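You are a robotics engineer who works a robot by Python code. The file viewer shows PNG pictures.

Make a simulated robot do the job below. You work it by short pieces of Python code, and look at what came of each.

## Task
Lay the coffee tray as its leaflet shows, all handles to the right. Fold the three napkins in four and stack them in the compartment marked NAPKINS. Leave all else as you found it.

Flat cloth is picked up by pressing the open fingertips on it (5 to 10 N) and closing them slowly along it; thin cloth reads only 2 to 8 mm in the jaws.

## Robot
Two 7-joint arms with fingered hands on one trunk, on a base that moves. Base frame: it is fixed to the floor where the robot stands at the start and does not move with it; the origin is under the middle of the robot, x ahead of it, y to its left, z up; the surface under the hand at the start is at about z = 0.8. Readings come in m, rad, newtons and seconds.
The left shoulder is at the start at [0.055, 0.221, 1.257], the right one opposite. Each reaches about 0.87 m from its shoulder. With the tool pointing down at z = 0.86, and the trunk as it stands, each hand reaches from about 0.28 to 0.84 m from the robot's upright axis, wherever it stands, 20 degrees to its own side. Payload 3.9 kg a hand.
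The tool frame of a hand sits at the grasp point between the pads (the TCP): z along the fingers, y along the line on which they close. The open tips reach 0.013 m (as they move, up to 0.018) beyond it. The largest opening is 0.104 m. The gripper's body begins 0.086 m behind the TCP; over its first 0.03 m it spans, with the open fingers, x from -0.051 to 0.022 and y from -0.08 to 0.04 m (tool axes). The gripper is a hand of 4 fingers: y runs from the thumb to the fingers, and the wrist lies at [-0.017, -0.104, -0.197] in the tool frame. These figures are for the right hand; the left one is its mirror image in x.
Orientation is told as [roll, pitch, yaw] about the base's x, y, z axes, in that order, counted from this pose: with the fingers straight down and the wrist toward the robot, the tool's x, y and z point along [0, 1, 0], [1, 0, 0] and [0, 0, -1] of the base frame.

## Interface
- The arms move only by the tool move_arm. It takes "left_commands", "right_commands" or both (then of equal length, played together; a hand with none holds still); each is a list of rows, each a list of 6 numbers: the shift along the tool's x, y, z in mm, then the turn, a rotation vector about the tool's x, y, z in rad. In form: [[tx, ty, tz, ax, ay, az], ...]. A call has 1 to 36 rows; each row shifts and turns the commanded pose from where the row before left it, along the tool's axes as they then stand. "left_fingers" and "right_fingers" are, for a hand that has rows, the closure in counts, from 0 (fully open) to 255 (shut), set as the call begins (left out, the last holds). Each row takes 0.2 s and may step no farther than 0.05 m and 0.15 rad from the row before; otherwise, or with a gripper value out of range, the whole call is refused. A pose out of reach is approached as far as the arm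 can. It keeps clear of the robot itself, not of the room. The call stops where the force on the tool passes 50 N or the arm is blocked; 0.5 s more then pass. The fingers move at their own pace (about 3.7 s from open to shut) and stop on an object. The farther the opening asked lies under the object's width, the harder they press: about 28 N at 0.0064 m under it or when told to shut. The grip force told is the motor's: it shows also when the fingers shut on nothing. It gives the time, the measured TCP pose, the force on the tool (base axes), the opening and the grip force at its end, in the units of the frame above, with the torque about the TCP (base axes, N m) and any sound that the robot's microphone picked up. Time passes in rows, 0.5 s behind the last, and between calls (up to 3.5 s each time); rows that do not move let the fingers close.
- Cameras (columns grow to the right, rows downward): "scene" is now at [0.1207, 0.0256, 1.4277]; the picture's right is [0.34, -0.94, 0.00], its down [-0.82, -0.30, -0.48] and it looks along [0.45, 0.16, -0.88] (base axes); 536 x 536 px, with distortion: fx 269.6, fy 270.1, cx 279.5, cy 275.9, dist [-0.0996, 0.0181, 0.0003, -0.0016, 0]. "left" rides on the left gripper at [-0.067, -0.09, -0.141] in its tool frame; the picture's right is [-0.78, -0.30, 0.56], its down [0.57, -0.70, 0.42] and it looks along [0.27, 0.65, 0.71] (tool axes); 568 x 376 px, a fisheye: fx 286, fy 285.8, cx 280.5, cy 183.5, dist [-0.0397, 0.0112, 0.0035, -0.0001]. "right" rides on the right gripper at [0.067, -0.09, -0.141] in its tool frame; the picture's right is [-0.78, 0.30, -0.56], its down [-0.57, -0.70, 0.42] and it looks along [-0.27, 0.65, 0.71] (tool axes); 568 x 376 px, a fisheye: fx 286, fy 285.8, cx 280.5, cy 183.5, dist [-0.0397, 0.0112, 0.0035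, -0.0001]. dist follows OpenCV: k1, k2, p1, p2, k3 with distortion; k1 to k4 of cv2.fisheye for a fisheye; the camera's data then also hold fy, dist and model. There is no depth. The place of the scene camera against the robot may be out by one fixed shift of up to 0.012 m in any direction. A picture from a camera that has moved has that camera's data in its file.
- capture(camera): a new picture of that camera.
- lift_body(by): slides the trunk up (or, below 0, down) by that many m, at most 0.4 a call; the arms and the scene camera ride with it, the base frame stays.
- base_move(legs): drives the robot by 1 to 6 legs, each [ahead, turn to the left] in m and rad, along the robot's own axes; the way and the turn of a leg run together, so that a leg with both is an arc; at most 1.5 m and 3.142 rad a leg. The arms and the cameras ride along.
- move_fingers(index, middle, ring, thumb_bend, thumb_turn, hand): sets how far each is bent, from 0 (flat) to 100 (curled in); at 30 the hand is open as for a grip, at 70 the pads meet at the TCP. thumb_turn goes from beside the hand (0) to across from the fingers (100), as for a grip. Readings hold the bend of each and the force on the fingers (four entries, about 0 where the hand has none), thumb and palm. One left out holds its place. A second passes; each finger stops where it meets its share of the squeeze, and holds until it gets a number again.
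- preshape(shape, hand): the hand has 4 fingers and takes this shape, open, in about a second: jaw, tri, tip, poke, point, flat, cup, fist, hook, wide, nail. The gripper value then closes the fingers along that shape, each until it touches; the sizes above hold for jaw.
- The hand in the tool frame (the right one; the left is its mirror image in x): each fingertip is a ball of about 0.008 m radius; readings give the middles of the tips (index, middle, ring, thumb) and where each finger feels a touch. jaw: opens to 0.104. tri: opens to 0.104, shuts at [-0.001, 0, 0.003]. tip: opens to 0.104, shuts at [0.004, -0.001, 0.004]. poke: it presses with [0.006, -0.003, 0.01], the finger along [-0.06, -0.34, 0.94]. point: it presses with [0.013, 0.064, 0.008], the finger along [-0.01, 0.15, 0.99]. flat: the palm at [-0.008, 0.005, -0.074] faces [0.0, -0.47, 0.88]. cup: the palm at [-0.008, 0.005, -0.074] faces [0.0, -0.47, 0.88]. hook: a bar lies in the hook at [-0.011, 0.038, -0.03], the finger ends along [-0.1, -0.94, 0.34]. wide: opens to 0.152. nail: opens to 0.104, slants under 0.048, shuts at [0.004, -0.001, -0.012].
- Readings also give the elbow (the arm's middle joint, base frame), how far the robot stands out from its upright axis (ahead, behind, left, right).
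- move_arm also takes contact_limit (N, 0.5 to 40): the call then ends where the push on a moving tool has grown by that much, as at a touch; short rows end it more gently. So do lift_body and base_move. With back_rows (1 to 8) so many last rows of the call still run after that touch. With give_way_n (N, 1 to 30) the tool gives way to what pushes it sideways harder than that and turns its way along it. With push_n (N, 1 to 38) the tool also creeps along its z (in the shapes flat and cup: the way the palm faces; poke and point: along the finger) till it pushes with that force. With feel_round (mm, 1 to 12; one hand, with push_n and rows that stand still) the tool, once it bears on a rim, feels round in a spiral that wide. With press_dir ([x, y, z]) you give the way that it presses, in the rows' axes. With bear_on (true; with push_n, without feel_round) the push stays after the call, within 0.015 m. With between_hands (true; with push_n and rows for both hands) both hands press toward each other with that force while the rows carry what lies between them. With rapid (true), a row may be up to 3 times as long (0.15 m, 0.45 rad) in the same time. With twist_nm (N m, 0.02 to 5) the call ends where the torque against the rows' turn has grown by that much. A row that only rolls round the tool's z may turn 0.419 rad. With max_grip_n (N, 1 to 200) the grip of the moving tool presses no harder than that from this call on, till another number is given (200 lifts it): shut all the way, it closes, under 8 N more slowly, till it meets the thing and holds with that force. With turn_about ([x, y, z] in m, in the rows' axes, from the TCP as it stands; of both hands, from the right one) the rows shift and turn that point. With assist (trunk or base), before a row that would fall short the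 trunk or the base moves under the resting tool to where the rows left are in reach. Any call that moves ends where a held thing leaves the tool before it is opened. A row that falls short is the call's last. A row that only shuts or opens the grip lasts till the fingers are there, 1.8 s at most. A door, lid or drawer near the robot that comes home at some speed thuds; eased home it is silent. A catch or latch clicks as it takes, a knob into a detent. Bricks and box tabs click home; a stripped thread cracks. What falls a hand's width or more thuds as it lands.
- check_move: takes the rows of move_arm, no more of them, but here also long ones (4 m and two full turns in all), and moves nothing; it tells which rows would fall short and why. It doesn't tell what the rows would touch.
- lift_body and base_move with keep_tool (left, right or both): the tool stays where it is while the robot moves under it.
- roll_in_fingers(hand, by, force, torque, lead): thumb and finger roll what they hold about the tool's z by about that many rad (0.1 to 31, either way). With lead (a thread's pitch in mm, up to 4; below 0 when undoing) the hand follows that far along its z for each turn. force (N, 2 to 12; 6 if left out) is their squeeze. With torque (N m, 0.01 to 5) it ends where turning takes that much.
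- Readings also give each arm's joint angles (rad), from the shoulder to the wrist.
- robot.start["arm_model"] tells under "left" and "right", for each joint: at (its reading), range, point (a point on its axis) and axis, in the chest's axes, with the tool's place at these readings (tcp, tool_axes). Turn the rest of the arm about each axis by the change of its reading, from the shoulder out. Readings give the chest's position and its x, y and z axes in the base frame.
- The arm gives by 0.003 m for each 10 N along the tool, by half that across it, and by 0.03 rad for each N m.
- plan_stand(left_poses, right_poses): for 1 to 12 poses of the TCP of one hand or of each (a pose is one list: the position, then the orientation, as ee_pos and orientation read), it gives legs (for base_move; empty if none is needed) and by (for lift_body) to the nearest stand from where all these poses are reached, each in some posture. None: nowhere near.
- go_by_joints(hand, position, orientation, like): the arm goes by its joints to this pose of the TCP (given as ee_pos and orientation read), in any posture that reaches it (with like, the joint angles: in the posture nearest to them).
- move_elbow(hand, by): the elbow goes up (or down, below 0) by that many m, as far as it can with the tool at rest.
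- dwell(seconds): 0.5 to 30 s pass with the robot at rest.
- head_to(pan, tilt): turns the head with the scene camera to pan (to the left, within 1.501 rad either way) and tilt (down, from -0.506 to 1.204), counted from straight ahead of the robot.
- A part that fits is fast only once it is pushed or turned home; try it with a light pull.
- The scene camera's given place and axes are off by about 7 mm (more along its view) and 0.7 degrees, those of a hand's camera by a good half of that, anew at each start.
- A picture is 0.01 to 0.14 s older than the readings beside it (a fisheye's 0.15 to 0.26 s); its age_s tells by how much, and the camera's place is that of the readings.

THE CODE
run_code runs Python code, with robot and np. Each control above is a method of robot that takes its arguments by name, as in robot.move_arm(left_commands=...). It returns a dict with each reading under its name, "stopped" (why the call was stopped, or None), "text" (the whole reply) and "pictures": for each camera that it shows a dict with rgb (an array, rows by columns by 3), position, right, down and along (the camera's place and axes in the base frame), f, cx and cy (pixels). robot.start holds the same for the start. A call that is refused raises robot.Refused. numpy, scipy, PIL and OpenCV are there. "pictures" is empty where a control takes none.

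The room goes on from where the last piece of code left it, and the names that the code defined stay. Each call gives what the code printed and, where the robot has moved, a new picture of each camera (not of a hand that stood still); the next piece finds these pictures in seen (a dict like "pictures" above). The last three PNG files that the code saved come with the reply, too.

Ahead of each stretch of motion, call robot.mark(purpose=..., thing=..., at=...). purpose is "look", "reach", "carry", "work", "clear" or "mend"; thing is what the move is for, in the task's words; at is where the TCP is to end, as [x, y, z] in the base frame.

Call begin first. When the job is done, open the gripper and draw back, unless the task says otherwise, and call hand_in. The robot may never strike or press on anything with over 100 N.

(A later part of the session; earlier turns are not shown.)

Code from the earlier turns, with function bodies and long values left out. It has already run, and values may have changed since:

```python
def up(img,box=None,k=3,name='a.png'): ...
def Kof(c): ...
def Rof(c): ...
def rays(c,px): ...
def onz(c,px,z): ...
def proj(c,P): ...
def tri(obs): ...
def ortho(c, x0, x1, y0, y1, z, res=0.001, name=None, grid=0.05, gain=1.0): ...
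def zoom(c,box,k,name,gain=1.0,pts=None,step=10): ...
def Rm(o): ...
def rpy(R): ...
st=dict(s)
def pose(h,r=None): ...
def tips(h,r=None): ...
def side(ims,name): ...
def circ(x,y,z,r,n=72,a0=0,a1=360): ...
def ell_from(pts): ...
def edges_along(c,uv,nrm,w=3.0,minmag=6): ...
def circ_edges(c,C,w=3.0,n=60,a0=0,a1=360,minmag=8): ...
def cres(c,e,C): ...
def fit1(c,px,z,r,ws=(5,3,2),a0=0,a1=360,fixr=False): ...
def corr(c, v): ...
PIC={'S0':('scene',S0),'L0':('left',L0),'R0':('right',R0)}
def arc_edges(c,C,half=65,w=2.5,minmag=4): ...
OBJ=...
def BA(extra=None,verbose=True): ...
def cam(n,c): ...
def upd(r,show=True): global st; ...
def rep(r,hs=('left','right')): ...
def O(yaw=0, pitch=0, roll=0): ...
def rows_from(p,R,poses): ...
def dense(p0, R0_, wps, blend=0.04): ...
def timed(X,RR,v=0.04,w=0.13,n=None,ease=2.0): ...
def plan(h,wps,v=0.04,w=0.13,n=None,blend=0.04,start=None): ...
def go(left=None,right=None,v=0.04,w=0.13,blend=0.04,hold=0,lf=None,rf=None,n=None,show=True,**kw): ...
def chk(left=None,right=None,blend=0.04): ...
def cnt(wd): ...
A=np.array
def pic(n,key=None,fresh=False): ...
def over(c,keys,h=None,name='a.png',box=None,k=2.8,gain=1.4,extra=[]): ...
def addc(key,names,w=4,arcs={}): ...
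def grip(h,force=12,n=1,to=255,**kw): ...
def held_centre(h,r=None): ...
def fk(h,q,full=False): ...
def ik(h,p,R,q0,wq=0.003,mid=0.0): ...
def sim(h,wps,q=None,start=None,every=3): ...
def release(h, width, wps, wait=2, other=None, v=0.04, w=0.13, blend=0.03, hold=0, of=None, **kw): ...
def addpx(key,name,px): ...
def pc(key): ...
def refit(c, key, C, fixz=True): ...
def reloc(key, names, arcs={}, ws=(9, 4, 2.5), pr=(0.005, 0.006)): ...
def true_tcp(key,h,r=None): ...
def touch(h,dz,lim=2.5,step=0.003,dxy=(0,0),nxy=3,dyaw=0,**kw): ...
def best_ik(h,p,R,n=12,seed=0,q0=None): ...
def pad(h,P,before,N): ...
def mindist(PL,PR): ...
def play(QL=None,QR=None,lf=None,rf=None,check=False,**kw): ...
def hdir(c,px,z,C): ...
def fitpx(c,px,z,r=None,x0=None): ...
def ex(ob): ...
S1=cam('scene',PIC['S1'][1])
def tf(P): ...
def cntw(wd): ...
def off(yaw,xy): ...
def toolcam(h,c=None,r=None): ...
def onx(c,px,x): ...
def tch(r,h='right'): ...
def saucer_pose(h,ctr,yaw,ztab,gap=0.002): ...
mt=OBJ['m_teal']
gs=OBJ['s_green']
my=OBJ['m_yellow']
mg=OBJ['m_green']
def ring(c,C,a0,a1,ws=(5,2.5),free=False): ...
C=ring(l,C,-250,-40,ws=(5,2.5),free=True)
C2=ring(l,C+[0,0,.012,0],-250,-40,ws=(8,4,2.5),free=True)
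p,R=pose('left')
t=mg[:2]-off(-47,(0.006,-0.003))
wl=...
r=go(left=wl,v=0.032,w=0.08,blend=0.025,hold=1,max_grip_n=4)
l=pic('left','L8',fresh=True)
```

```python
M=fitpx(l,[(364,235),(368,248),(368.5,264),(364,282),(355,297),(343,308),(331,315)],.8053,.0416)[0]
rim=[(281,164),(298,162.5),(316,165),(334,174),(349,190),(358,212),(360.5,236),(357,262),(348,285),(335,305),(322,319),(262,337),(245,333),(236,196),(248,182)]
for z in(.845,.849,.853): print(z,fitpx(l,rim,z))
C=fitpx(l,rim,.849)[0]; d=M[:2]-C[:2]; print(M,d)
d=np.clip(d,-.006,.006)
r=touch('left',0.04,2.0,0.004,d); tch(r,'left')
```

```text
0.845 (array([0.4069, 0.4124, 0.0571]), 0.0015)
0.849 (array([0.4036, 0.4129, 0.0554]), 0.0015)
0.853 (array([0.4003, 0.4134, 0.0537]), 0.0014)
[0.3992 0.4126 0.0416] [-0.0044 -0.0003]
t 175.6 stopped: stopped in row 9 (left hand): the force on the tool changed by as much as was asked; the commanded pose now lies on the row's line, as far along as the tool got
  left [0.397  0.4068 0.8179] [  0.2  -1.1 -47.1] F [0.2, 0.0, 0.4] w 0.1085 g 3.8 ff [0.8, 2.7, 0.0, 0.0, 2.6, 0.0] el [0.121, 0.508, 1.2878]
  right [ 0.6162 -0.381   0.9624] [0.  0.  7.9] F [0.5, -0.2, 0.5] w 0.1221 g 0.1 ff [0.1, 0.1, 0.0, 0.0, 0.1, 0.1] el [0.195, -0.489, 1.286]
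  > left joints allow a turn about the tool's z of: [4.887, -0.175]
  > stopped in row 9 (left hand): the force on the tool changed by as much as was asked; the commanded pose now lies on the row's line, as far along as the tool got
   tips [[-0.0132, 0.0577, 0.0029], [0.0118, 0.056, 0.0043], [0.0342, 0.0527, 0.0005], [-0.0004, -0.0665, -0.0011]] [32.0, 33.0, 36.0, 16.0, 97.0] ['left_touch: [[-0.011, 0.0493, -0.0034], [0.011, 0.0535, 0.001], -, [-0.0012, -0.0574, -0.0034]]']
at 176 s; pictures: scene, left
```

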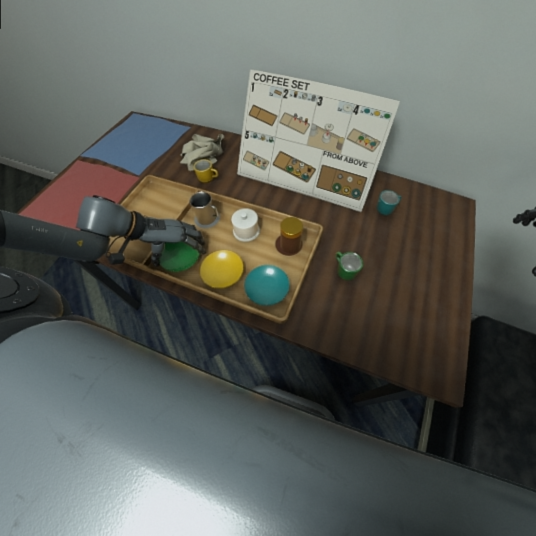

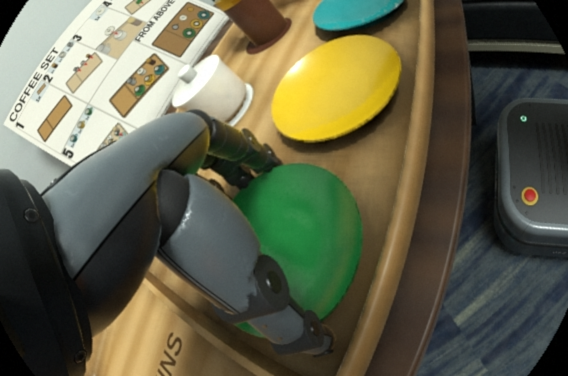

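```python
R7=cam('right',PIC['R7'][1])
print('leaflet BR',tri([(pc('R3'),(174.5,68)),(R7,(190,122.5)),(pc('L2'),(360,148))]))
print('leaflet rear R',tri([(pc('R3'),(251,33)),(R7,(277,83.5))]))
print('leaflet TR',tri([(pc('R0'),(406,47)),(pc('R1'),(513.5,130))]), 'TL',tri([(S1,(249.8,69)),(pc('R4'),(471,8))]))
yc=OBJ['ycup_top']; gc=OBJ['gcup_top']; tc=OBJ['tcup_top']
P,e=tri([(S1,(215,170.5)),(pc('L1'),(317,78.5)),(pc('R4'),(283,52))]); print('yellow handle',P,e,np.degrees(np.arctan2(*(P[:2]-yc[:2])[::-1])))
P,e=tri([(pc('R0'),(180.5,324)),(S1,(336.5,253)),(pc('R3'),(12.5,120)),(R7,(16,178))]); print('green handle',P,e,np.degrees(np.arctan2(*(P[:2]-gc[:2])[::-1])))
P,e=tri([(pc('L2'),(456,96)),(pc('R3'),(273,73.5)),(pc('R6'),(108,137))]); print('teal handle',P,e,np.degrees(np.arctan2(*(P[:2]-tc[:2])[::-1])))
sc=pic('scene'); ST=ring(sc,[mt[0],mt[1],.8195,.056],0,360); SY=ring(sc,[my[0],my[1],.8195,.056],0,360); print(ST,SY)
wr=[(A([tc[0],tc[1],.93]),O(18)),(A([tc[0],tc[1],.832]),O(18))]
q=sim('right',wr,every=5)
wr=[(A([tc[0],tc[1],.95]),O(18)),(A([ST[0],ST[1],.95]),O(-27)),(A([ST[0],ST[1],.845]),O(-27))]; q=sim('right',wr,q,every=4)
```

```text
leaflet BR (array([ 0.7306, -0.0131,  0.7994]), [0.3780310398062436, 0.4713690351322204, 0.7133534667977629])
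leaflet rear R (array([ 0.9062, -0.0277,  0.808 ]), [0.22285682362373407, 0.23470719124842454])
leaflet TR (array([ 0.8726, -0.0193,  1.0627]), [0.1840616112272224, 0.22749714859091244]) TL (array([0.8999, 0.3961, 1.0621]), [0.2169176985536193, 0.38152882593274334])
yellow handle [0.699  0.4522 0.8438] [0.42527606519920264, 0.823544402832721, 1.207858917521755] -94.68856636543428
green handle [0.5324 0.0198 0.8366] [1.0086011240116772, 0.07522502399402865, 1.508344199775162, 1.3483842538468465] 57.687976568204085
teal handle [ 0.7936 -0.1092  0.8407] [0.9632827312738961, 0.6356973436581409, 0.38912867229639747] -46.0719170975225
[0.3969 0.1606 0.8195 0.056 ] [0.3996 0.2864 0.8195 0.056 ]
0 [ 0.62  -0.373  0.962] [-0. -0.  8.] [ 1.03  1.52 -1.4   1.81  1.15 -0.56  0.68] 0.0 [ 0.2  -0.49  1.28]
5 [ 0.7   -0.209  0.944] [-0. -0. 14.] [ 1.09  1.03 -1.31  1.55  0.99 -0.75  0.75] 0.0 [ 0.3  -0.41  1.22]
10 [ 0.764 -0.078  0.87 ] [ 0.  0. 18.] [ 1.15  0.43 -1.31  0.87  1.02 -0.67  0.55] 0.0 [ 0.36 -0.26  1.16]
12 [ 0.764 -0.078  0.832] [ 0.  0. 18.] [ 1.12  0.31 -1.31  0.68  1.06 -0.59  0.46] 0.0 [ 0.35 -0.23  1.14]
0 [ 0.764 -0.078  0.842] [-0. -0. 18.] [ 1.12  0.34 -1.29  0.73  1.03 -0.62  0.48] 0.0 [ 0.35 -0.24  1.14]
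4 [ 0.718 -0.049  0.95 ] [ 0.  0. 12.] [ 1.12  0.6  -1.19  1.34  0.78 -0.98  0.89] 0.0 [ 0.35 -0.31  1.17]
8 [0.586 0.038 0.95 ] [ 0.  0. -4.] [ 1.06  0.53 -1.28  1.74  0.51 -1.44  1.52] 0.0 [ 0.34 -0.29  1.15]
12 [0.454 0.124 0.95 ] [  0.   0. -20.] [ 1.29  0.27 -1.52  1.85  0.71 -1.8   2.18] 0.0001 [ 0.37 -0.21  1.18]
16 [0.397 0.161 0.855] [  0.   0. -27.] [ 1.41  0.   -1.81  1.65  0.9  -1.65  2.56] 0.0001 [ 0.35 -0.13  1.19]
17 [0.397 0.161 0.845] [  0.   0. -27.] [ 1.38 -0.01 -1.82  1.62  0.87 -1.65  2.55] 0.0001 [ 0.35 -0.13  1.18]
at 176 s; pictures: none, as the robot has not moved
```

```python
p,R=pose('left')
robot.mark(purpose='reach',thing='teal cup and yellow cup',at=[tc[0],tc[1],.833])
r=upd(robot.preshape(shape='tri',hand='right'),False)
wl=[(p+[0,0,.12],R),(A([yc[0],yc[1],.95]),O(-22)),(A([yc[0],yc[1],.90]),O(-22))]
wr=[(A([tc[0]-.01,tc[1]-.02,.94]),O(16)),(A([tc[0],tc[1],.885]),O(16))]
PL=plan('left',wl); N=3+len(PL)+1; PR=plan('right',wr,n=N-1)
QL=pad('left',PL,3,N); QR=pad('right',PR,0,N)
r=play(QL,QR,lf=cntw(.119),rf=cnt(.082))
r=upd(robot.preshape(shape='tri',hand='left'),False)
c=pic('right','R12',fresh=True); l=pic('left','L9',fresh=True)
over(c,['tcup_top'],'right','a.png',(150,130,400,376),4,1.5); over(l,['ycup_top'],'left','b.png',(180,130,430,376),4,1.3)
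```

```text
t 181.0 stopped: None
  left [0.7022 0.4939 0.9004] [ -0.2  -0.1 -21.9] F [-0.1, -0.2, 0.3] w 0.1181 g 0.1 ff [0.0, 0.1, 0.0, 0.0, 0.0, 0.0] el [0.312, 0.3869, 1.1821]
  right [ 0.7643 -0.0778  0.8851] [ 0.1  0.1 16. ] F [0.1, -0.2, 0.1] w 0.0848 g 0.1 ff [0.0, 0.1, 0.0, 0.1, 0.1, 0.0] el [0.3639, -0.269, 1.1821]
  > left joints allow a turn about the tool's z of: [0.0, 0.0]
  > right joints allow a turn about the tool's z of: [0.873, -0.175]
at 182 s; pictures: scene, right, left, a.png, b.png
```

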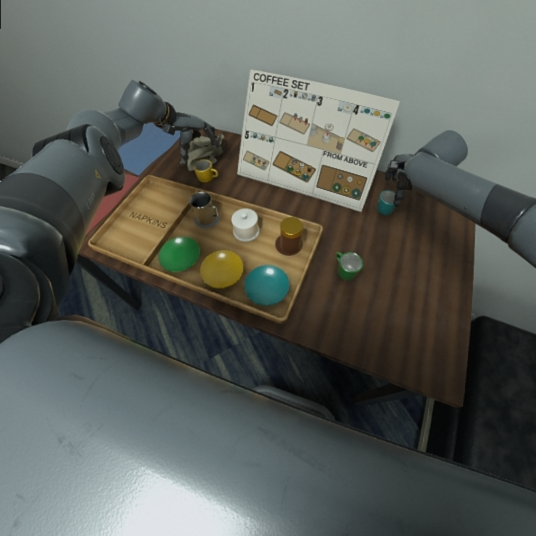

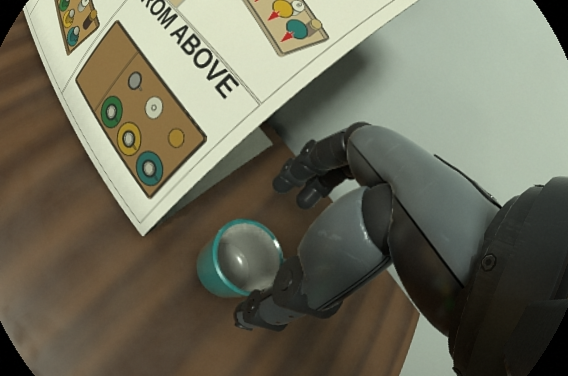

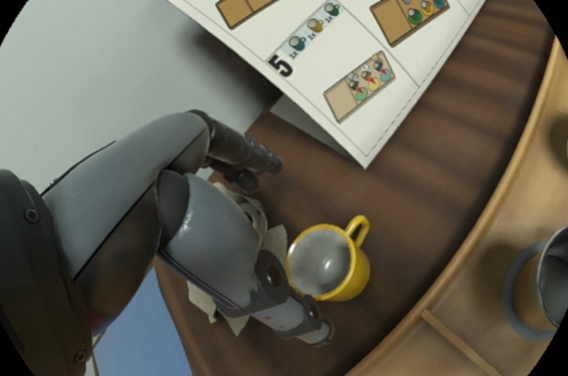

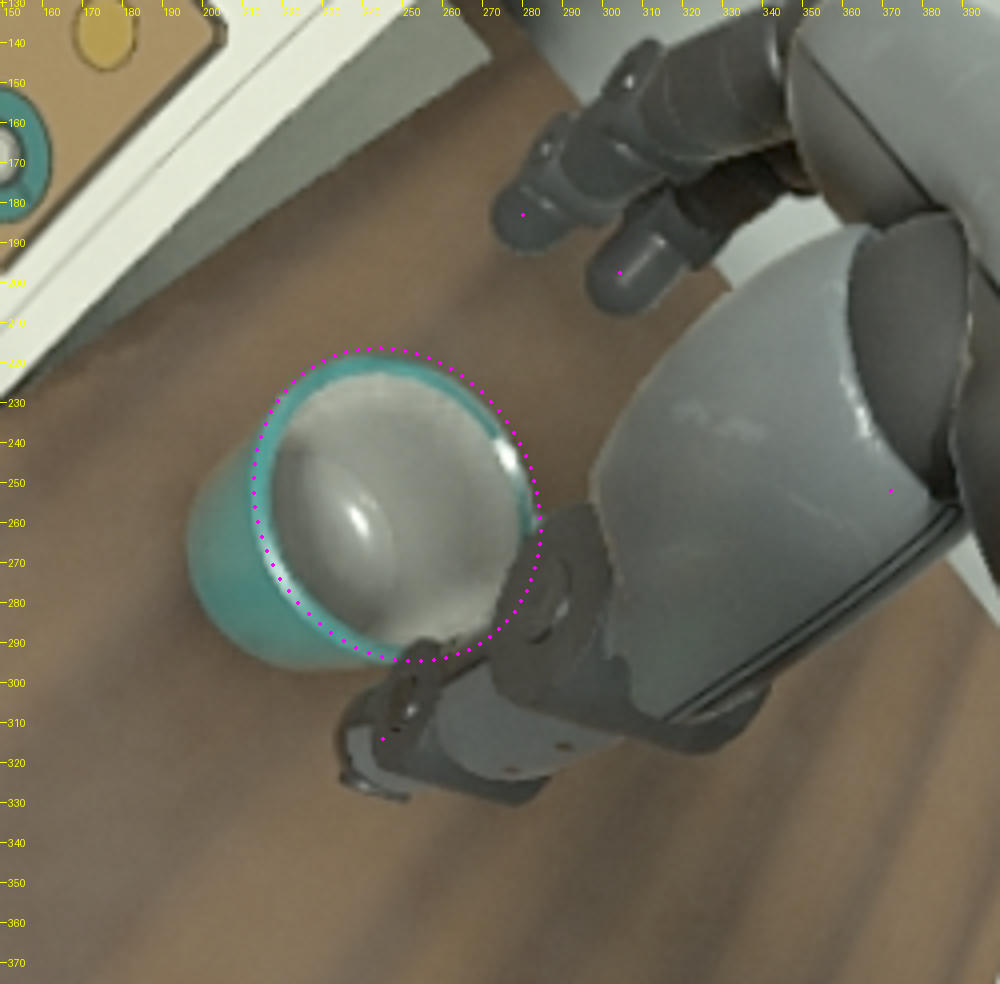

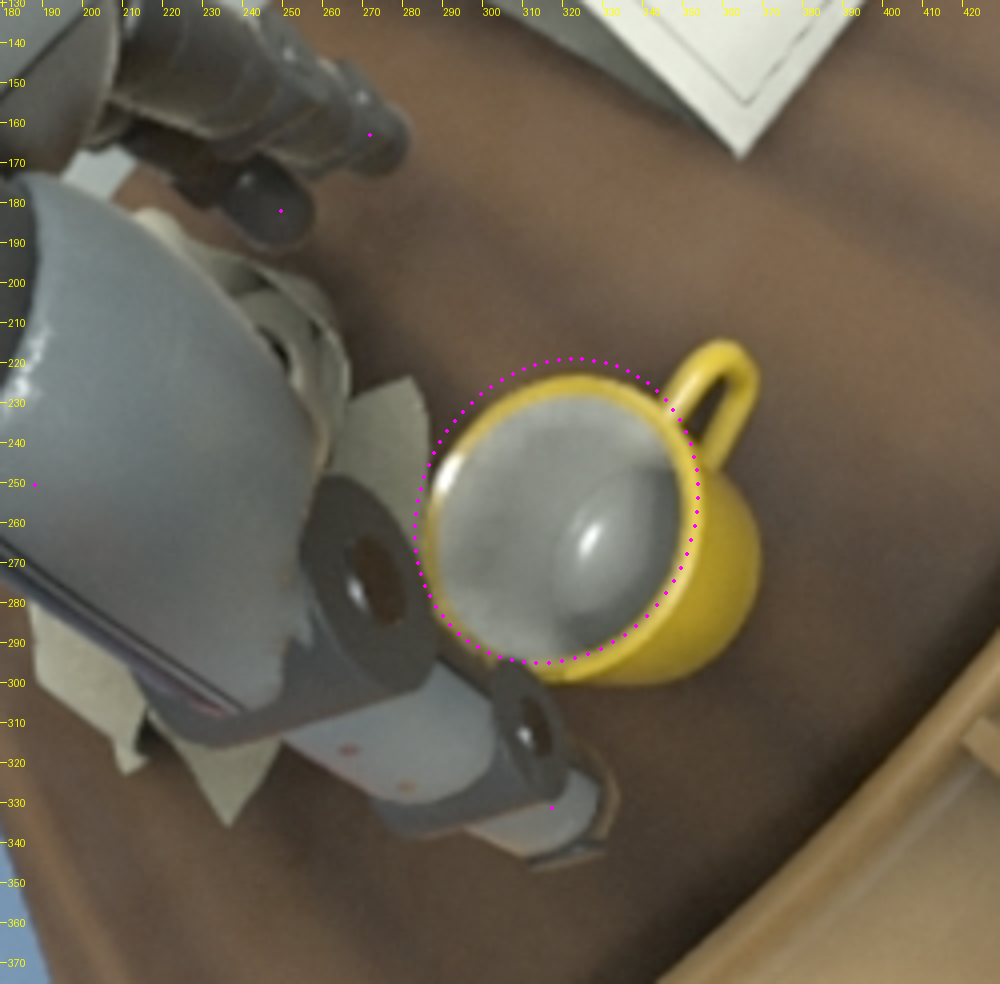

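```python
TC=fitpx(c,[(212,250),(214.5,236),(223,224),(235,218),(248,218),(262,223),(274,234),(281,247),(284,261),(216,270),(224,283),(236,292.5)],.8526,.0292)[0]
YC=fitpx(l,[(285.5,264),(288,248),(296,235),(309,225.5),(324,222.7),(338,226),(349,235),(355,250),(354.5,268),(347,285),(335,296),(321,299.5)],.8526,.0292)[0]
print(TC,YC,st['left_joint angles'],[hdir(l,(360,218),z,YC) for z in(.84,.844)])
wl=[(A([YC[0],YC[1],.834]),O(-22))]; wr=[(A([TC[0],TC[1],.834]),O(16))]
chk(left=wl,right=wr)
r=go(left=wl,right=wr,v=0.016,lf=cnt(.08),max_grip_n=10)
r=upd(robot.move_arm(left_commands=[[0]*6],right_commands=[[0]*6],left_fingers=255,right_fingers=255,max_grip_n=10)); tch(r,'left'); tch(r)
print(held_centre('left'),held_centre('right'))
```

```text
[ 0.7628 -0.0781  0.0292] [0.6993 0.4956 0.0292] [1.152, 0.845, -2.562, 0.272, 0.614, 0.881, 1.73] [(-88.6, 0.0438), (-91.3, 0.0435)]
4 left hand would fall short: row 1, 2, 3, 4 (row 1: joint 3 at its end (1 is at the shoulder); short by 0.005 m and 0.0 rad; the last pose is in reach with the trunk moved by -0.05 m; with assist the robot looks for a place from which the rows are in reach)
left fingertips at the last pose, as now bent (base frame): [[0.749, 0.462, 0.831], [0.759, 0.483, 0.83], [0.704, 0.526, 0.888], [0.644, 0.518, 0.833]]
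right fingertips at the last pose, as now bent (base frame): [[0.806, -0.055, 0.83], [0.813, -0.076, 0.831], [0.764, -0.109, 0.889], [0.715, -0.092, 0.831]]
t 185.3 stopped: None
  left [0.7014 0.4932 0.8955] [ -0.1  -0.1 -21.9] F [0.1, 0.0, 0.0] w 0.0785 g 0.0 ff [0.0, 0.0, 0.0, 0.1, 0.1, 0.0] el [0.312, 0.3878, 1.185]
  right [ 0.764  -0.0781  0.8755] [ 0.1  0.2 16. ] F [-0.4, -0.2, 0.6] w 0.0848 g 0.1 ff [0.1, 0.1, 0.0, 0.0, 0.0, 0.1] el [0.3629, -0.2639, 1.1768]
  > left hand out of reach, approached as far as the arm can: row 2 (row 2: joint 3 at its end (1 is at the shoulder); short by 0.009 m and 0.0 rad)
  > left joints allow a turn about the tool's z of: [0.0, 0.0]
  > right joints allow a turn about the tool's z of: [0.873, -0.175]
t 189.0 stopped: None
  left [0.7014 0.4931 0.8956] [ -0.1  -0.1 -21.9] F [0.4, 0.1, 0.1] w 0.0 g 3.1 ff [0.0, 0.1, 0.0, 0.0, 0.1, 0.0] el [0.312, 0.3878, 1.185]
  right [ 0.7641 -0.0782  0.8759] [ 0.1  0.1 16. ] F [-0.4, -0.2, 0.6] w 0.0 g 3.0 ff [0.0, 0.0, 0.0, 0.0, 0.1, 0.1] el [0.3629, -0.2639, 1.1768]
  > left joints allow a turn about the tool's z of: [0.0, 0.0]
  > right joints allow a turn about the tool's z of: [0.873, -0.175]
   tips [[-0.0065, 0.0036, 0.0038], [0.0116, 0.0022, 0.0033], [0.0304, -0.0071, -0.0556], [-0.0004, -0.0061, 0.0018]] [70.0, 72.0, 97.0, 70.0, 100.0] []
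   tips [[0.0072, 0.0019, 0.0037], [-0.0114, 0.0044, 0.0028], [-0.0299, -0.007, -0.0544], [-0.0002, -0.0084, 0.0038]] [70.0, 71.0, 95.0, 70.0, 100.0] []
(array([0.0025, 0.0025]), np.float64(0.0010857200936072245)) (array([-0.0024,  0.001 ]), np.float64(0.0016350921762934914))
at 189 s; pictures: scene, right, left
```

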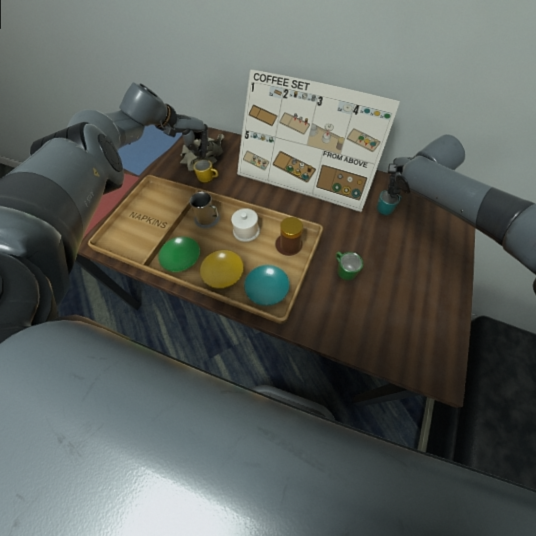

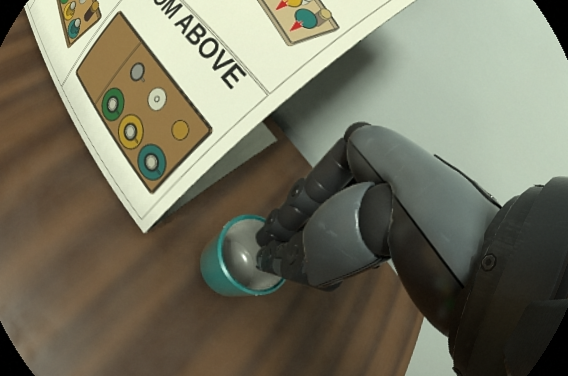

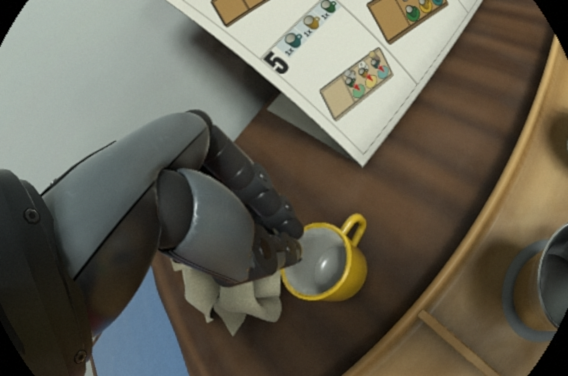

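```python
_move=robot.move_arm
def safe_move(**a):
    rw={k:v for k,v in a.items() if k.endswith('_commands')}
    if any(np.abs(np.array(v)).max()>0 for v in rw.values()) and 'turn_about' not in a:
        t=robot.check_move(**rw)['text']
        if 'every row is in reach' not in t: raise RuntimeError('NOT MOVED: '+t)
    r=_move(**a)
    if 'out of reach' in r['text']: upd(r); raise RuntimeError('fell short')
    return r
class RW:
    def __init__(s,o): s._o=o
    def __getattr__(s,k): return safe_move if k=='move_arm' else getattr(s._o,k)
robot0=robot; robot=RW(robot0)
ql=A(st['left_joint angles']); print(ql)
tgt=A([YC[0],YC[1],.90])
for seed in ([.6,.8,-.7,1.2,1.5,-.8,-.4],[.5,.5,-.1,1.2,1.0,-.9,0]):
    qn,e=ik('left',tgt,O(-22),A(seed),wq=.002); print(qn.round(2),e)
    for t in np.linspace(0,1,9):
        p,R,pts,_=fk('left',ql+(qn-ql)*t,True); print(round(t,2),p.round(3),R[:,2].round(2),R[:,1].round(2),pts[5].round(2))
    qd,e=ik('left',A([YC[0],YC[1],.834]),O(-22),qn); print('down',qd.round(2),e)
```

```text
[ 1.159  0.853 -2.545  0.305  0.602  0.859  1.716]
[ 0.91  0.88 -0.62  0.61  1.56 -0.95 -0.76] 0.0001326919398305154
0.0 [0.701 0.493 0.896] [ 0. -0. -1.] [ 0.93 -0.37  0.  ] [0.61 0.55 1.09]
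0.12 [0.752 0.507 0.917] [ 0.27  0.06 -0.96] [ 0.91 -0.34  0.23] [0.61 0.55 1.08]
0.25 [0.781 0.537 0.935] [ 0.42  0.18 -0.89] [ 0.89 -0.26  0.36] [0.61 0.54 1.08]
0.38 [0.786 0.572 0.94 ] [ 0.42  0.31 -0.85] [ 0.91 -0.15  0.4 ] [0.61 0.54 1.07]
0.5 [0.773 0.597 0.929] [ 0.33  0.38 -0.86] [ 0.94 -0.04  0.34] [0.61 0.54 1.07]
0.62 [0.75  0.601 0.907] [ 0.19  0.37 -0.91] [0.98 0.03 0.22] [0.61 0.54 1.07]
0.75 [0.727 0.581 0.888] [ 0.07  0.28 -0.96] [1.   0.   0.07] [0.61 0.54 1.07]
0.88 [0.71  0.542 0.883] [-0.    0.15 -0.99] [ 0.99 -0.14 -0.03] [0.61 0.54 1.08]
1.0 [0.699 0.496 0.9  ] [ 0.  0. -1.] [ 0.93 -0.37  0.  ] [0.61 0.55 1.1 ]
down [ 0.93  0.74 -0.6   0.36  1.59 -0.84 -0.94] 0.010980050263727184
[ 0.87  0.75 -0.18  0.57  1.16 -1.06 -0.8 ] 0.00018478335394809612
0.0 [0.701 0.493 0.896] [ 0. -0. -1.] [ 0.93 -0.37  0.  ] [0.61 0.55 1.09]
0.12 [0.759 0.493 0.915] [ 0.28  0.06 -0.96] [ 0.9  -0.36  0.24] [0.62 0.53 1.08]
0.25 [0.795 0.511 0.935] [ 0.43  0.18 -0.88] [ 0.88 -0.29  0.37] [0.62 0.52 1.07]
0.38 [0.805 0.539 0.942] [ 0.45  0.31 -0.84] [ 0.89 -0.18  0.41] [0.62 0.51 1.07]
0.5 [0.796 0.561 0.935] [ 0.35  0.39 -0.85] [ 0.93 -0.07  0.35] [0.63 0.51 1.07]
0.62 [0.773 0.567 0.917] [ 0.21  0.38 -0.9 ] [0.97 0.   0.23] [0.63 0.51 1.08]
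0.75 [0.746 0.554 0.899] [ 0.08  0.29 -0.95] [ 1.   -0.02  0.07] [0.63 0.51 1.08]
0.88 [0.721 0.527 0.891] [-0.    0.16 -0.99] [ 0.99 -0.16 -0.03] [0.62 0.53 1.09]
1.0 [0.699 0.496 0.9  ] [ 0.  0. -1.] [ 0.93 -0.37  0.  ] [0.61 0.55 1.1 ]
down [ 0.93  0.73 -0.51  0.36  1.51 -0.86 -0.95] 0.011004424578046006
at 189 s; pictures: none, as the robot has not moved
```

```python
print(onz(l,[(283,224),(286,260),(266,228),(236,335)],.81))
for yaw in(0,10,20):
    tgt=A([YC[0],YC[1],.90]); qn,e=ik('left',tgt,O(yaw),A([.6,.7,-.5,1.2,1.0,-.8,0]),wq=.002); qd,e2=ik('left',A([YC[0],YC[1],.834]),O(yaw),qn); print(yaw,qn.round(2),qd.round(2),round(e2,4))
    qd,e2=ik('left',A([YC[0],YC[1],.834]),O(yaw),ql); print('   present branch',qd.round(2),round(e2,4))
tgt=A([YC[0],YC[1],.90]); qn,e=ik('left',tgt,O(8),A([.6,.7,-.5,1.2,1.0,-.8,0]),wq=.002)
for t in np.linspace(0,1,9):
    p,R,pts,_=fk('left',ql+(qn-ql)*t,True); print(round(t,2),p.round(3),R[:,2].round(2),R[:,1].round(2),pts[5].round(2))
```

```text
[[0.7807 0.4992 0.81  ]
 [0.7501 0.523  0.81  ]
 [0.7953 0.5147 0.81  ]
 [0.7364 0.6182 0.81  ]]
0 [ 0.67  0.88 -0.44  0.98  1.04 -0.88 -0.03] [ 0.71  0.77 -0.48  0.74  1.08 -0.74 -0.17] 0.0001
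   present branch [ 1.21  0.9  -2.48  0.65  0.61  0.38  1.87] 0.0001
10 [ 0.63  0.87 -0.44  1.04  0.85 -0.89  0.25] [ 0.66  0.77 -0.49  0.83  0.86 -0.74  0.18] 0.0
   present branch [ 1.3   0.91 -2.55  0.79  0.64  0.22  2.  ] 0.0001
20 [ 0.62  0.84 -0.43  1.07  0.67 -0.94  0.5 ] [ 0.64  0.74 -0.48  0.86  0.65 -0.77  0.47] 0.0
   present branch [ 1.32  0.91 -2.57  0.77  0.21  0.17  2.58] 0.0004
0.0 [0.701 0.493 0.896] [ 0. -0. -1.] [ 0.93 -0.37  0.  ] [0.61 0.55 1.09]
0.12 [0.725 0.486 0.872] [ 0.16 -0.01 -0.99] [ 0.94 -0.3   0.15] [0.6  0.54 1.05]
0.25 [0.742 0.483 0.853] [ 0.26  0.01 -0.97] [ 0.95 -0.2   0.25] [0.6  0.52 1.02]
0.38 [0.751 0.483 0.84 ] [ 0.3   0.06 -0.95] [ 0.95 -0.09  0.29] [0.59 0.5  1.  ]
0.5 [0.752 0.482 0.834] [ 0.28  0.09 -0.95] [0.96 0.02 0.29] [0.6  0.48 0.99]
0.62 [0.747 0.482 0.835] [ 0.22  0.11 -0.97] [0.97 0.1  0.24] [0.6  0.47 1.  ]
0.75 [0.737 0.482 0.846] [ 0.15  0.09 -0.99] [0.97 0.16 0.16] [0.6  0.46 1.02]
0.88 [0.721 0.486 0.868] [ 0.07  0.05 -1.  ] [0.98 0.17 0.07] [0.6  0.47 1.06]
1.0 [0.699 0.496 0.9  ] [-0. -0. -1.] [0.99 0.14 0.  ] [0.59 0.5  1.1 ]
at 189 s; pictures: none, as the robot has not moved
```

```python
tgt=A([YC[0]-.005,YC[1],.925]); qn,e=ik('left',tgt,O(-18),A([.7,.85,-.5,1.0,1.4,-.9,-.6]),wq=.002); print(qn.round(2),e)
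zs=[fk('left',ql+(qn-ql)*t)[0].round(3) for t in np.linspace(0,1,9)]; print(zs)
assert min(z[2] for z in zs)>0.885
robot.mark(purpose='mend',thing='yellow cup',at=[YC[0],YC[1],.834])
r=upd(robot.move_arm(left_commands=[[0]*6],right_commands=[[0]*6],left_fingers=cnt(.08),right_fingers=cnt(.082)),False)
r=upd(robot.go_by_joints(hand='left',position=tgt.tolist(),orientation=[0,0,float(np.radians(-18))],like=qn.tolist())); print(r['left_joint angles'])
assert r['right_grip_width']>.075 and r['left_grip_width']>.075
robot.mark(purpose='reach',thing='teal cup and yellow cup',at=[TC[0],TC[1],.834])
r=go(left=[(A([YC[0],YC[1],.885]),O(6))],v=0.02,hold=1)
l=pic('left',fresh=True); over(l,[],'left','b.png',(180,130,430,376),4,1.3,extra=[circ(YC[0],YC[1],.8526,.0292)])
```

```text
[ 0.78  0.94 -0.49  0.87  1.39 -0.98 -0.52] 8.6314423178842e-06
[array([0.701, 0.493, 0.896]), array([0.741, 0.502, 0.898]), array([0.764, 0.524, 0.9  ]), array([0.769, 0.547, 0.896]), array([0.76 , 0.561, 0.886]), array([0.744, 0.561, 0.876]), array([0.726, 0.545, 0.875]), array([0.709, 0.52 , 0.891]), array([0.694, 0.496, 0.925])]
Traceback (most recent call last):
  File "code84", line 4, in <module>
    assert min(z[2] for z in zs)>0.885
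           ^^^^^^^^^^^^^^^^^^^^^^^^^^^
AssertionError
at 189 s; pictures: none, as the robot has not moved
```

```python
tgt=A([YC[0],YC[1],.91]); qn,e=ik('left',tgt,O(-22),A([.87,.75,-.2,.6,1.16,-1.06,-.8]),wq=.002); print(qn.round(2),e)
zs=[fk('left',ql+(qn-ql)*t)[0].round(3) for t in np.linspace(0,1,9)]; print(zs)
assert min(z[2] for z in zs)>0.885
robot.mark(purpose='mend',thing='yellow cup',at=[YC[0],YC[1],.834])
r=upd(robot.move_arm(left_commands=[[0]*6],right_commands=[[0]*6],left_fingers=cnt(.08),right_fingers=cnt(.082)),False)
r=upd(robot.go_by_joints(hand='left',position=tgt.tolist(),orientation=[0,0,float(np.radians(-22))],like=qn.tolist())); print(r['left_joint angles'])
assert r['right_grip_width']>.075 and r['left_grip_width']>.075
wl=[(A([YC[0],YC[1],.875]),O(6)),(A([YC[0],YC[1],.834]),O(6))]; wr=[(A([TC[0],TC[1],.834]),O(16))]
chk(left=wl,right=wr)
l=pic('left',fresh=True); over(l,[],'left','b.png',(180,130,430,376),4,1.3,extra=[circ(YC[0],YC[1],.8526,.0292)])
```

```text
[ 0.85  0.76 -0.19  0.63  1.16 -1.08 -0.77] 6.726738562747332e-06
[array([0.701, 0.493, 0.896]), array([0.757, 0.493, 0.912]), array([0.791, 0.51 , 0.928]), array([0.802, 0.536, 0.934]), array([0.793, 0.556, 0.927]), array([0.771, 0.561, 0.912]), array([0.746, 0.548, 0.898]), array([0.721, 0.523, 0.896]), array([0.699, 0.496, 0.91 ])]
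t 194.5 stopped: None
  left [0.6998 0.4956 0.91  ] [  0.   -0.2 -22. ] F [0.4, -0.1, 0.1] w 0.0811 g 0.0 ff [0.1, 0.1, 0.1, 0.0, 0.0, 0.1] el [0.3011, 0.3839, 1.152]
  right [ 0.7636 -0.0784  0.8758] [ 0.1  0.1 16. ] F [0.1, -0.3, 0.3] w 0.0788 g 0.0 ff [0.0, 0.1, 0.0, 0.1, 0.0, 0.0] el [0.363, -0.265, 1.177]
[0.852, 0.759, -0.175, 0.628, 1.157, -1.084, -0.773]
7 every row is in reach
left fingertips at the last pose, as now bent (base frame): [[0.747, 0.49, 0.83], [0.745, 0.512, 0.83], [0.689, 0.525, 0.888], [0.65, 0.491, 0.831]]
right fingertips at the last pose, as now bent (base frame): [[0.806, -0.054, 0.831], [0.812, -0.076, 0.831], [0.764, -0.109, 0.889], [0.716, -0.092, 0.831]]
at 195 s; pictures: scene, right, left, b.png
```

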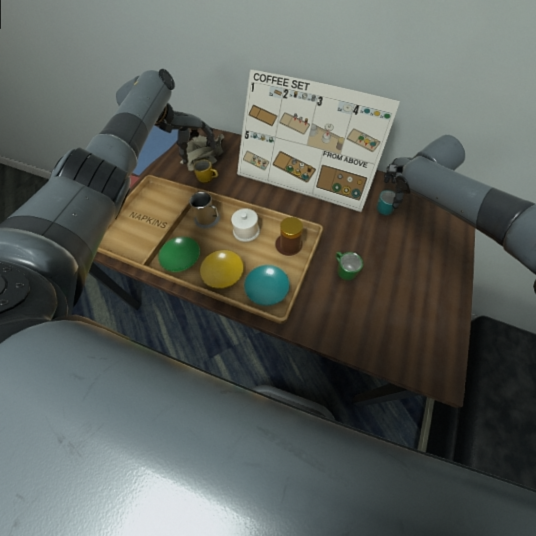

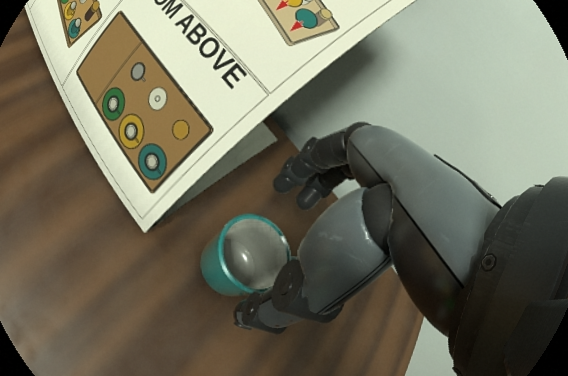

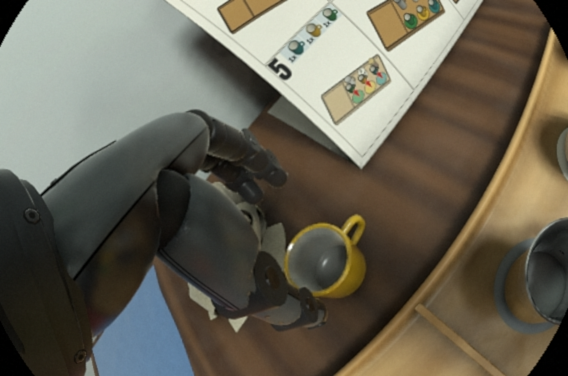

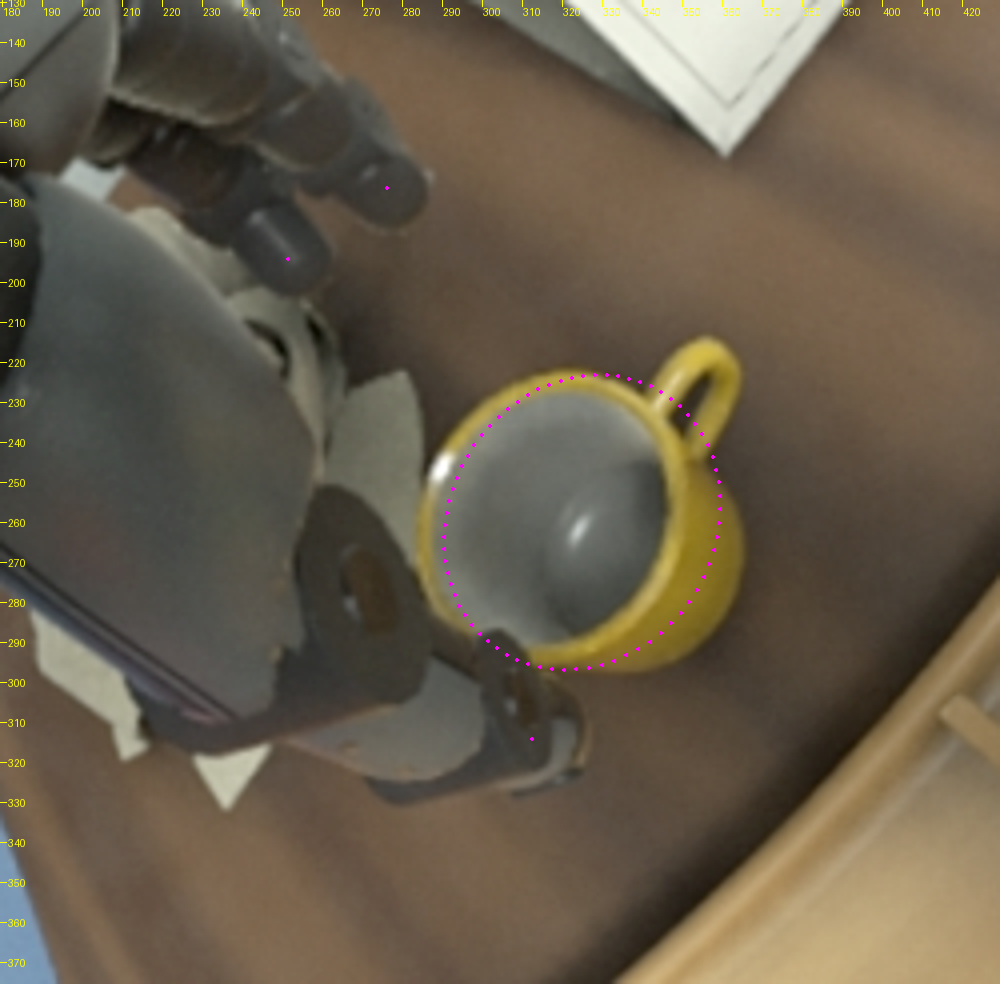

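```python
YC=fitpx(l,[(283.5,262),(286,246),(294,233),(307,224),(321,221.7),(335,225),(345,233),(351,248),(350,266),(343,282),(332,292),(318,295.5)],.8526,.0292)[0]; print(YC)
robot.mark(purpose='reach',thing='teal cup and yellow cup',at=[TC[0],TC[1],.834])
wl=[(A([YC[0],YC[1],.875]),O(6)),(A([YC[0],YC[1],.834]),O(6))]
r=go(left=wl,right=wr,v=0.02,w=.1,blend=.015,max_grip_n=10)
assert not r['stopped']
r=upd(robot.move_arm(left_commands=[[0]*6],right_commands=[[0]*6],left_fingers=255,right_fingers=255,max_grip_n=10)); tch(r,'left'); tch(r)
print(held_centre('left'),held_centre('right'))
```

```text
[0.7055 0.4985 0.0292]
t 196.8 stopped: None
  left [0.705  0.4988 0.8332] [0.  0.3 6.1] F [0.0, -0.2, -0.1] w 0.0811 g 0.0 ff [0.0, 0.0, 0.0, 0.0, 0.0, 0.0] el [0.286, 0.3641, 1.105]
  right [ 0.7633 -0.078   0.8339] [ 0.1  0.1 15.9] F [-0.1, -0.8, 0.3] w 0.0788 g 0.1 ff [0.0, 0.0, 0.0, 0.1, 0.0, 0.1] el [0.3581, -0.236, 1.1539]
  > left joints allow a turn about the tool's z of: [0.175, -1.047]
  > right joints allow a turn about the tool's z of: [0.698, 0.0]
t 199.1 stopped: None
  left [0.7051 0.4989 0.8332] [0.  0.3 6.1] F [0.0, -0.2, 0.1] w 0.0449 g 10.3 ff [4.9, 5.1, 0.1, 0.1, 9.9, 0.1] el [0.2859, 0.3648, 1.105]
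  right [ 0.7634 -0.0778  0.8339] [ 0.1  0.2 16. ] F [0.0, -0.8, 0.3] w 0.0457 g 9.9 ff [5.1, 5.1, 0.1, 0.0, 9.7, 0.0] el [0.3581, -0.236, 1.1539]
  > left joints allow a turn about the tool's z of: [0.175, -1.047]
  > right joints allow a turn about the tool's z of: [0.698, 0.0]
   tips [[-0.0085, 0.0276, 0.0038], [0.0113, 0.0276, 0.0042], [0.0297, -0.0071, -0.0603], [-0.0001, -0.0368, 0.0029]] [55.0, 55.0, 99.0, 51.0, 100.0] ['left_touch: [[-0.0078, 0.0228, 0.0027], [0.0099, 0.0207, 0.0036], -, [0.0005, -0.0306, 0.0018]]']
   tips [[0.0104, 0.0301, 0.0036], [-0.0109, 0.0282, 0.0042], [-0.0297, -0.0067, -0.0597], [-0.0004, -0.0345, 0.0034]] [53.0, 54.0, 99.0, 52.0, 100.0] ['right_touch: [[0.0096, 0.0246, 0.0042], [-0.009, 0.0238, 0.0022], -, [0.0007, -0.0279, 0.0021]]']
(array([ 0.0014, -0.0039]), np.float64(0.02497760997895975)) (array([ 0.0025, -0.0018]), np.float64(0.02484549885183921))
at 199 s; pictures: scene, right, left
```

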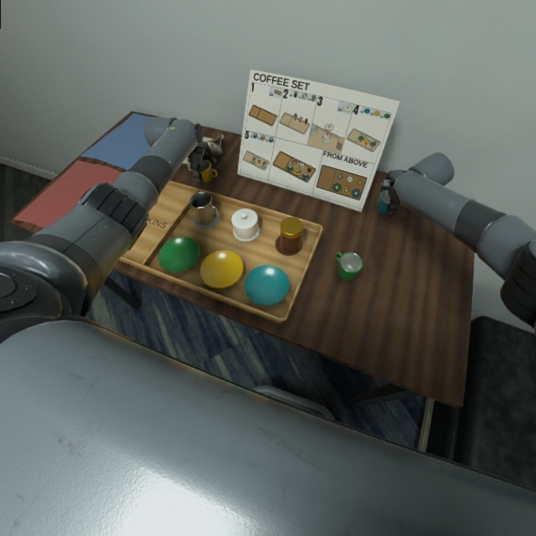

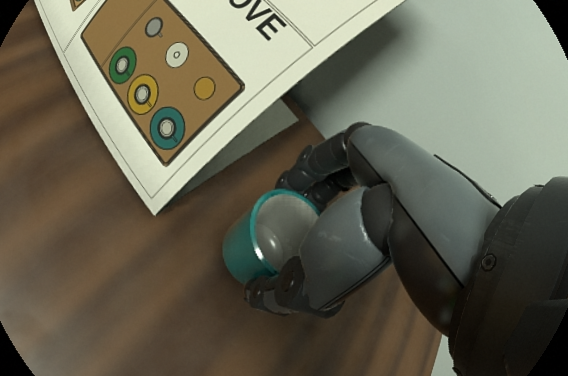

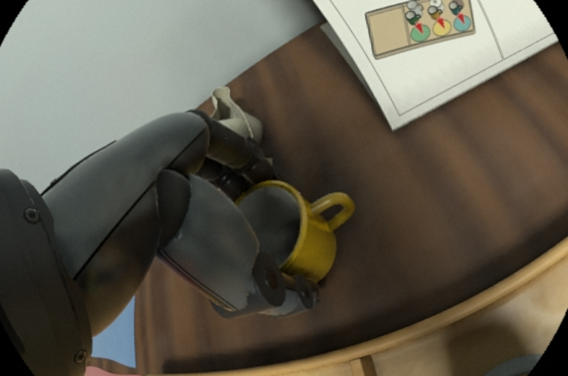

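```python
p,R=pose('right'); t=ST[:2]-off(-30,(0.001,-0.002))
robot.mark(purpose='carry',thing='teal cup',at=[t[0],t[1],.845])
wr=[(p+[0,-.002,.06],O(16)),(A([.62,-.07,.945]),O(5)),(A([t[0],t[1],.945]),O(-30)),(A([t[0],t[1],.866]),O(-30))]
r=go(right=wr,v=.036,blend=0.04,hold=1); print(r['right_joint angles'])
c=pic('right','R13',fresh=True); over(c,['m_white','m_brown'],'right','a.png',(60,40,420,376),4,1.3,extra=[circ(*ST),circ(*SY)])
sc=pic('scene',fresh=True); zoom(sc,(220,230,320,320),8,'b.png',1.3)
```

```text
t 203.4 stopped: None
  left [0.7052 0.4989 0.8332] [0.  0.2 6.1] F [-0.2, 0.1, -0.1] w 0.0445 g 10.2 ff [5.0, 5.0, 0.0, 0.1, 10.0, 0.1] el [0.286, 0.365, 1.104]
  right [0.3972 0.1582 0.8625] [  0.1  -0.3 -29.9] F [0.4, -0.6, -0.4] w 0.0449 g 10.0 ff [5.0, 4.7, 0.0, 0.1, 9.5, 0.0] el [0.3468, -0.139, 1.1552]
  > right joints allow a turn about the tool's z of: [0.698, -3.491]
[1.279, 0.017, -1.717, 1.641, 0.787, -1.78, 2.515]
at 203 s; pictures: scene, right, a.png, b.png
```

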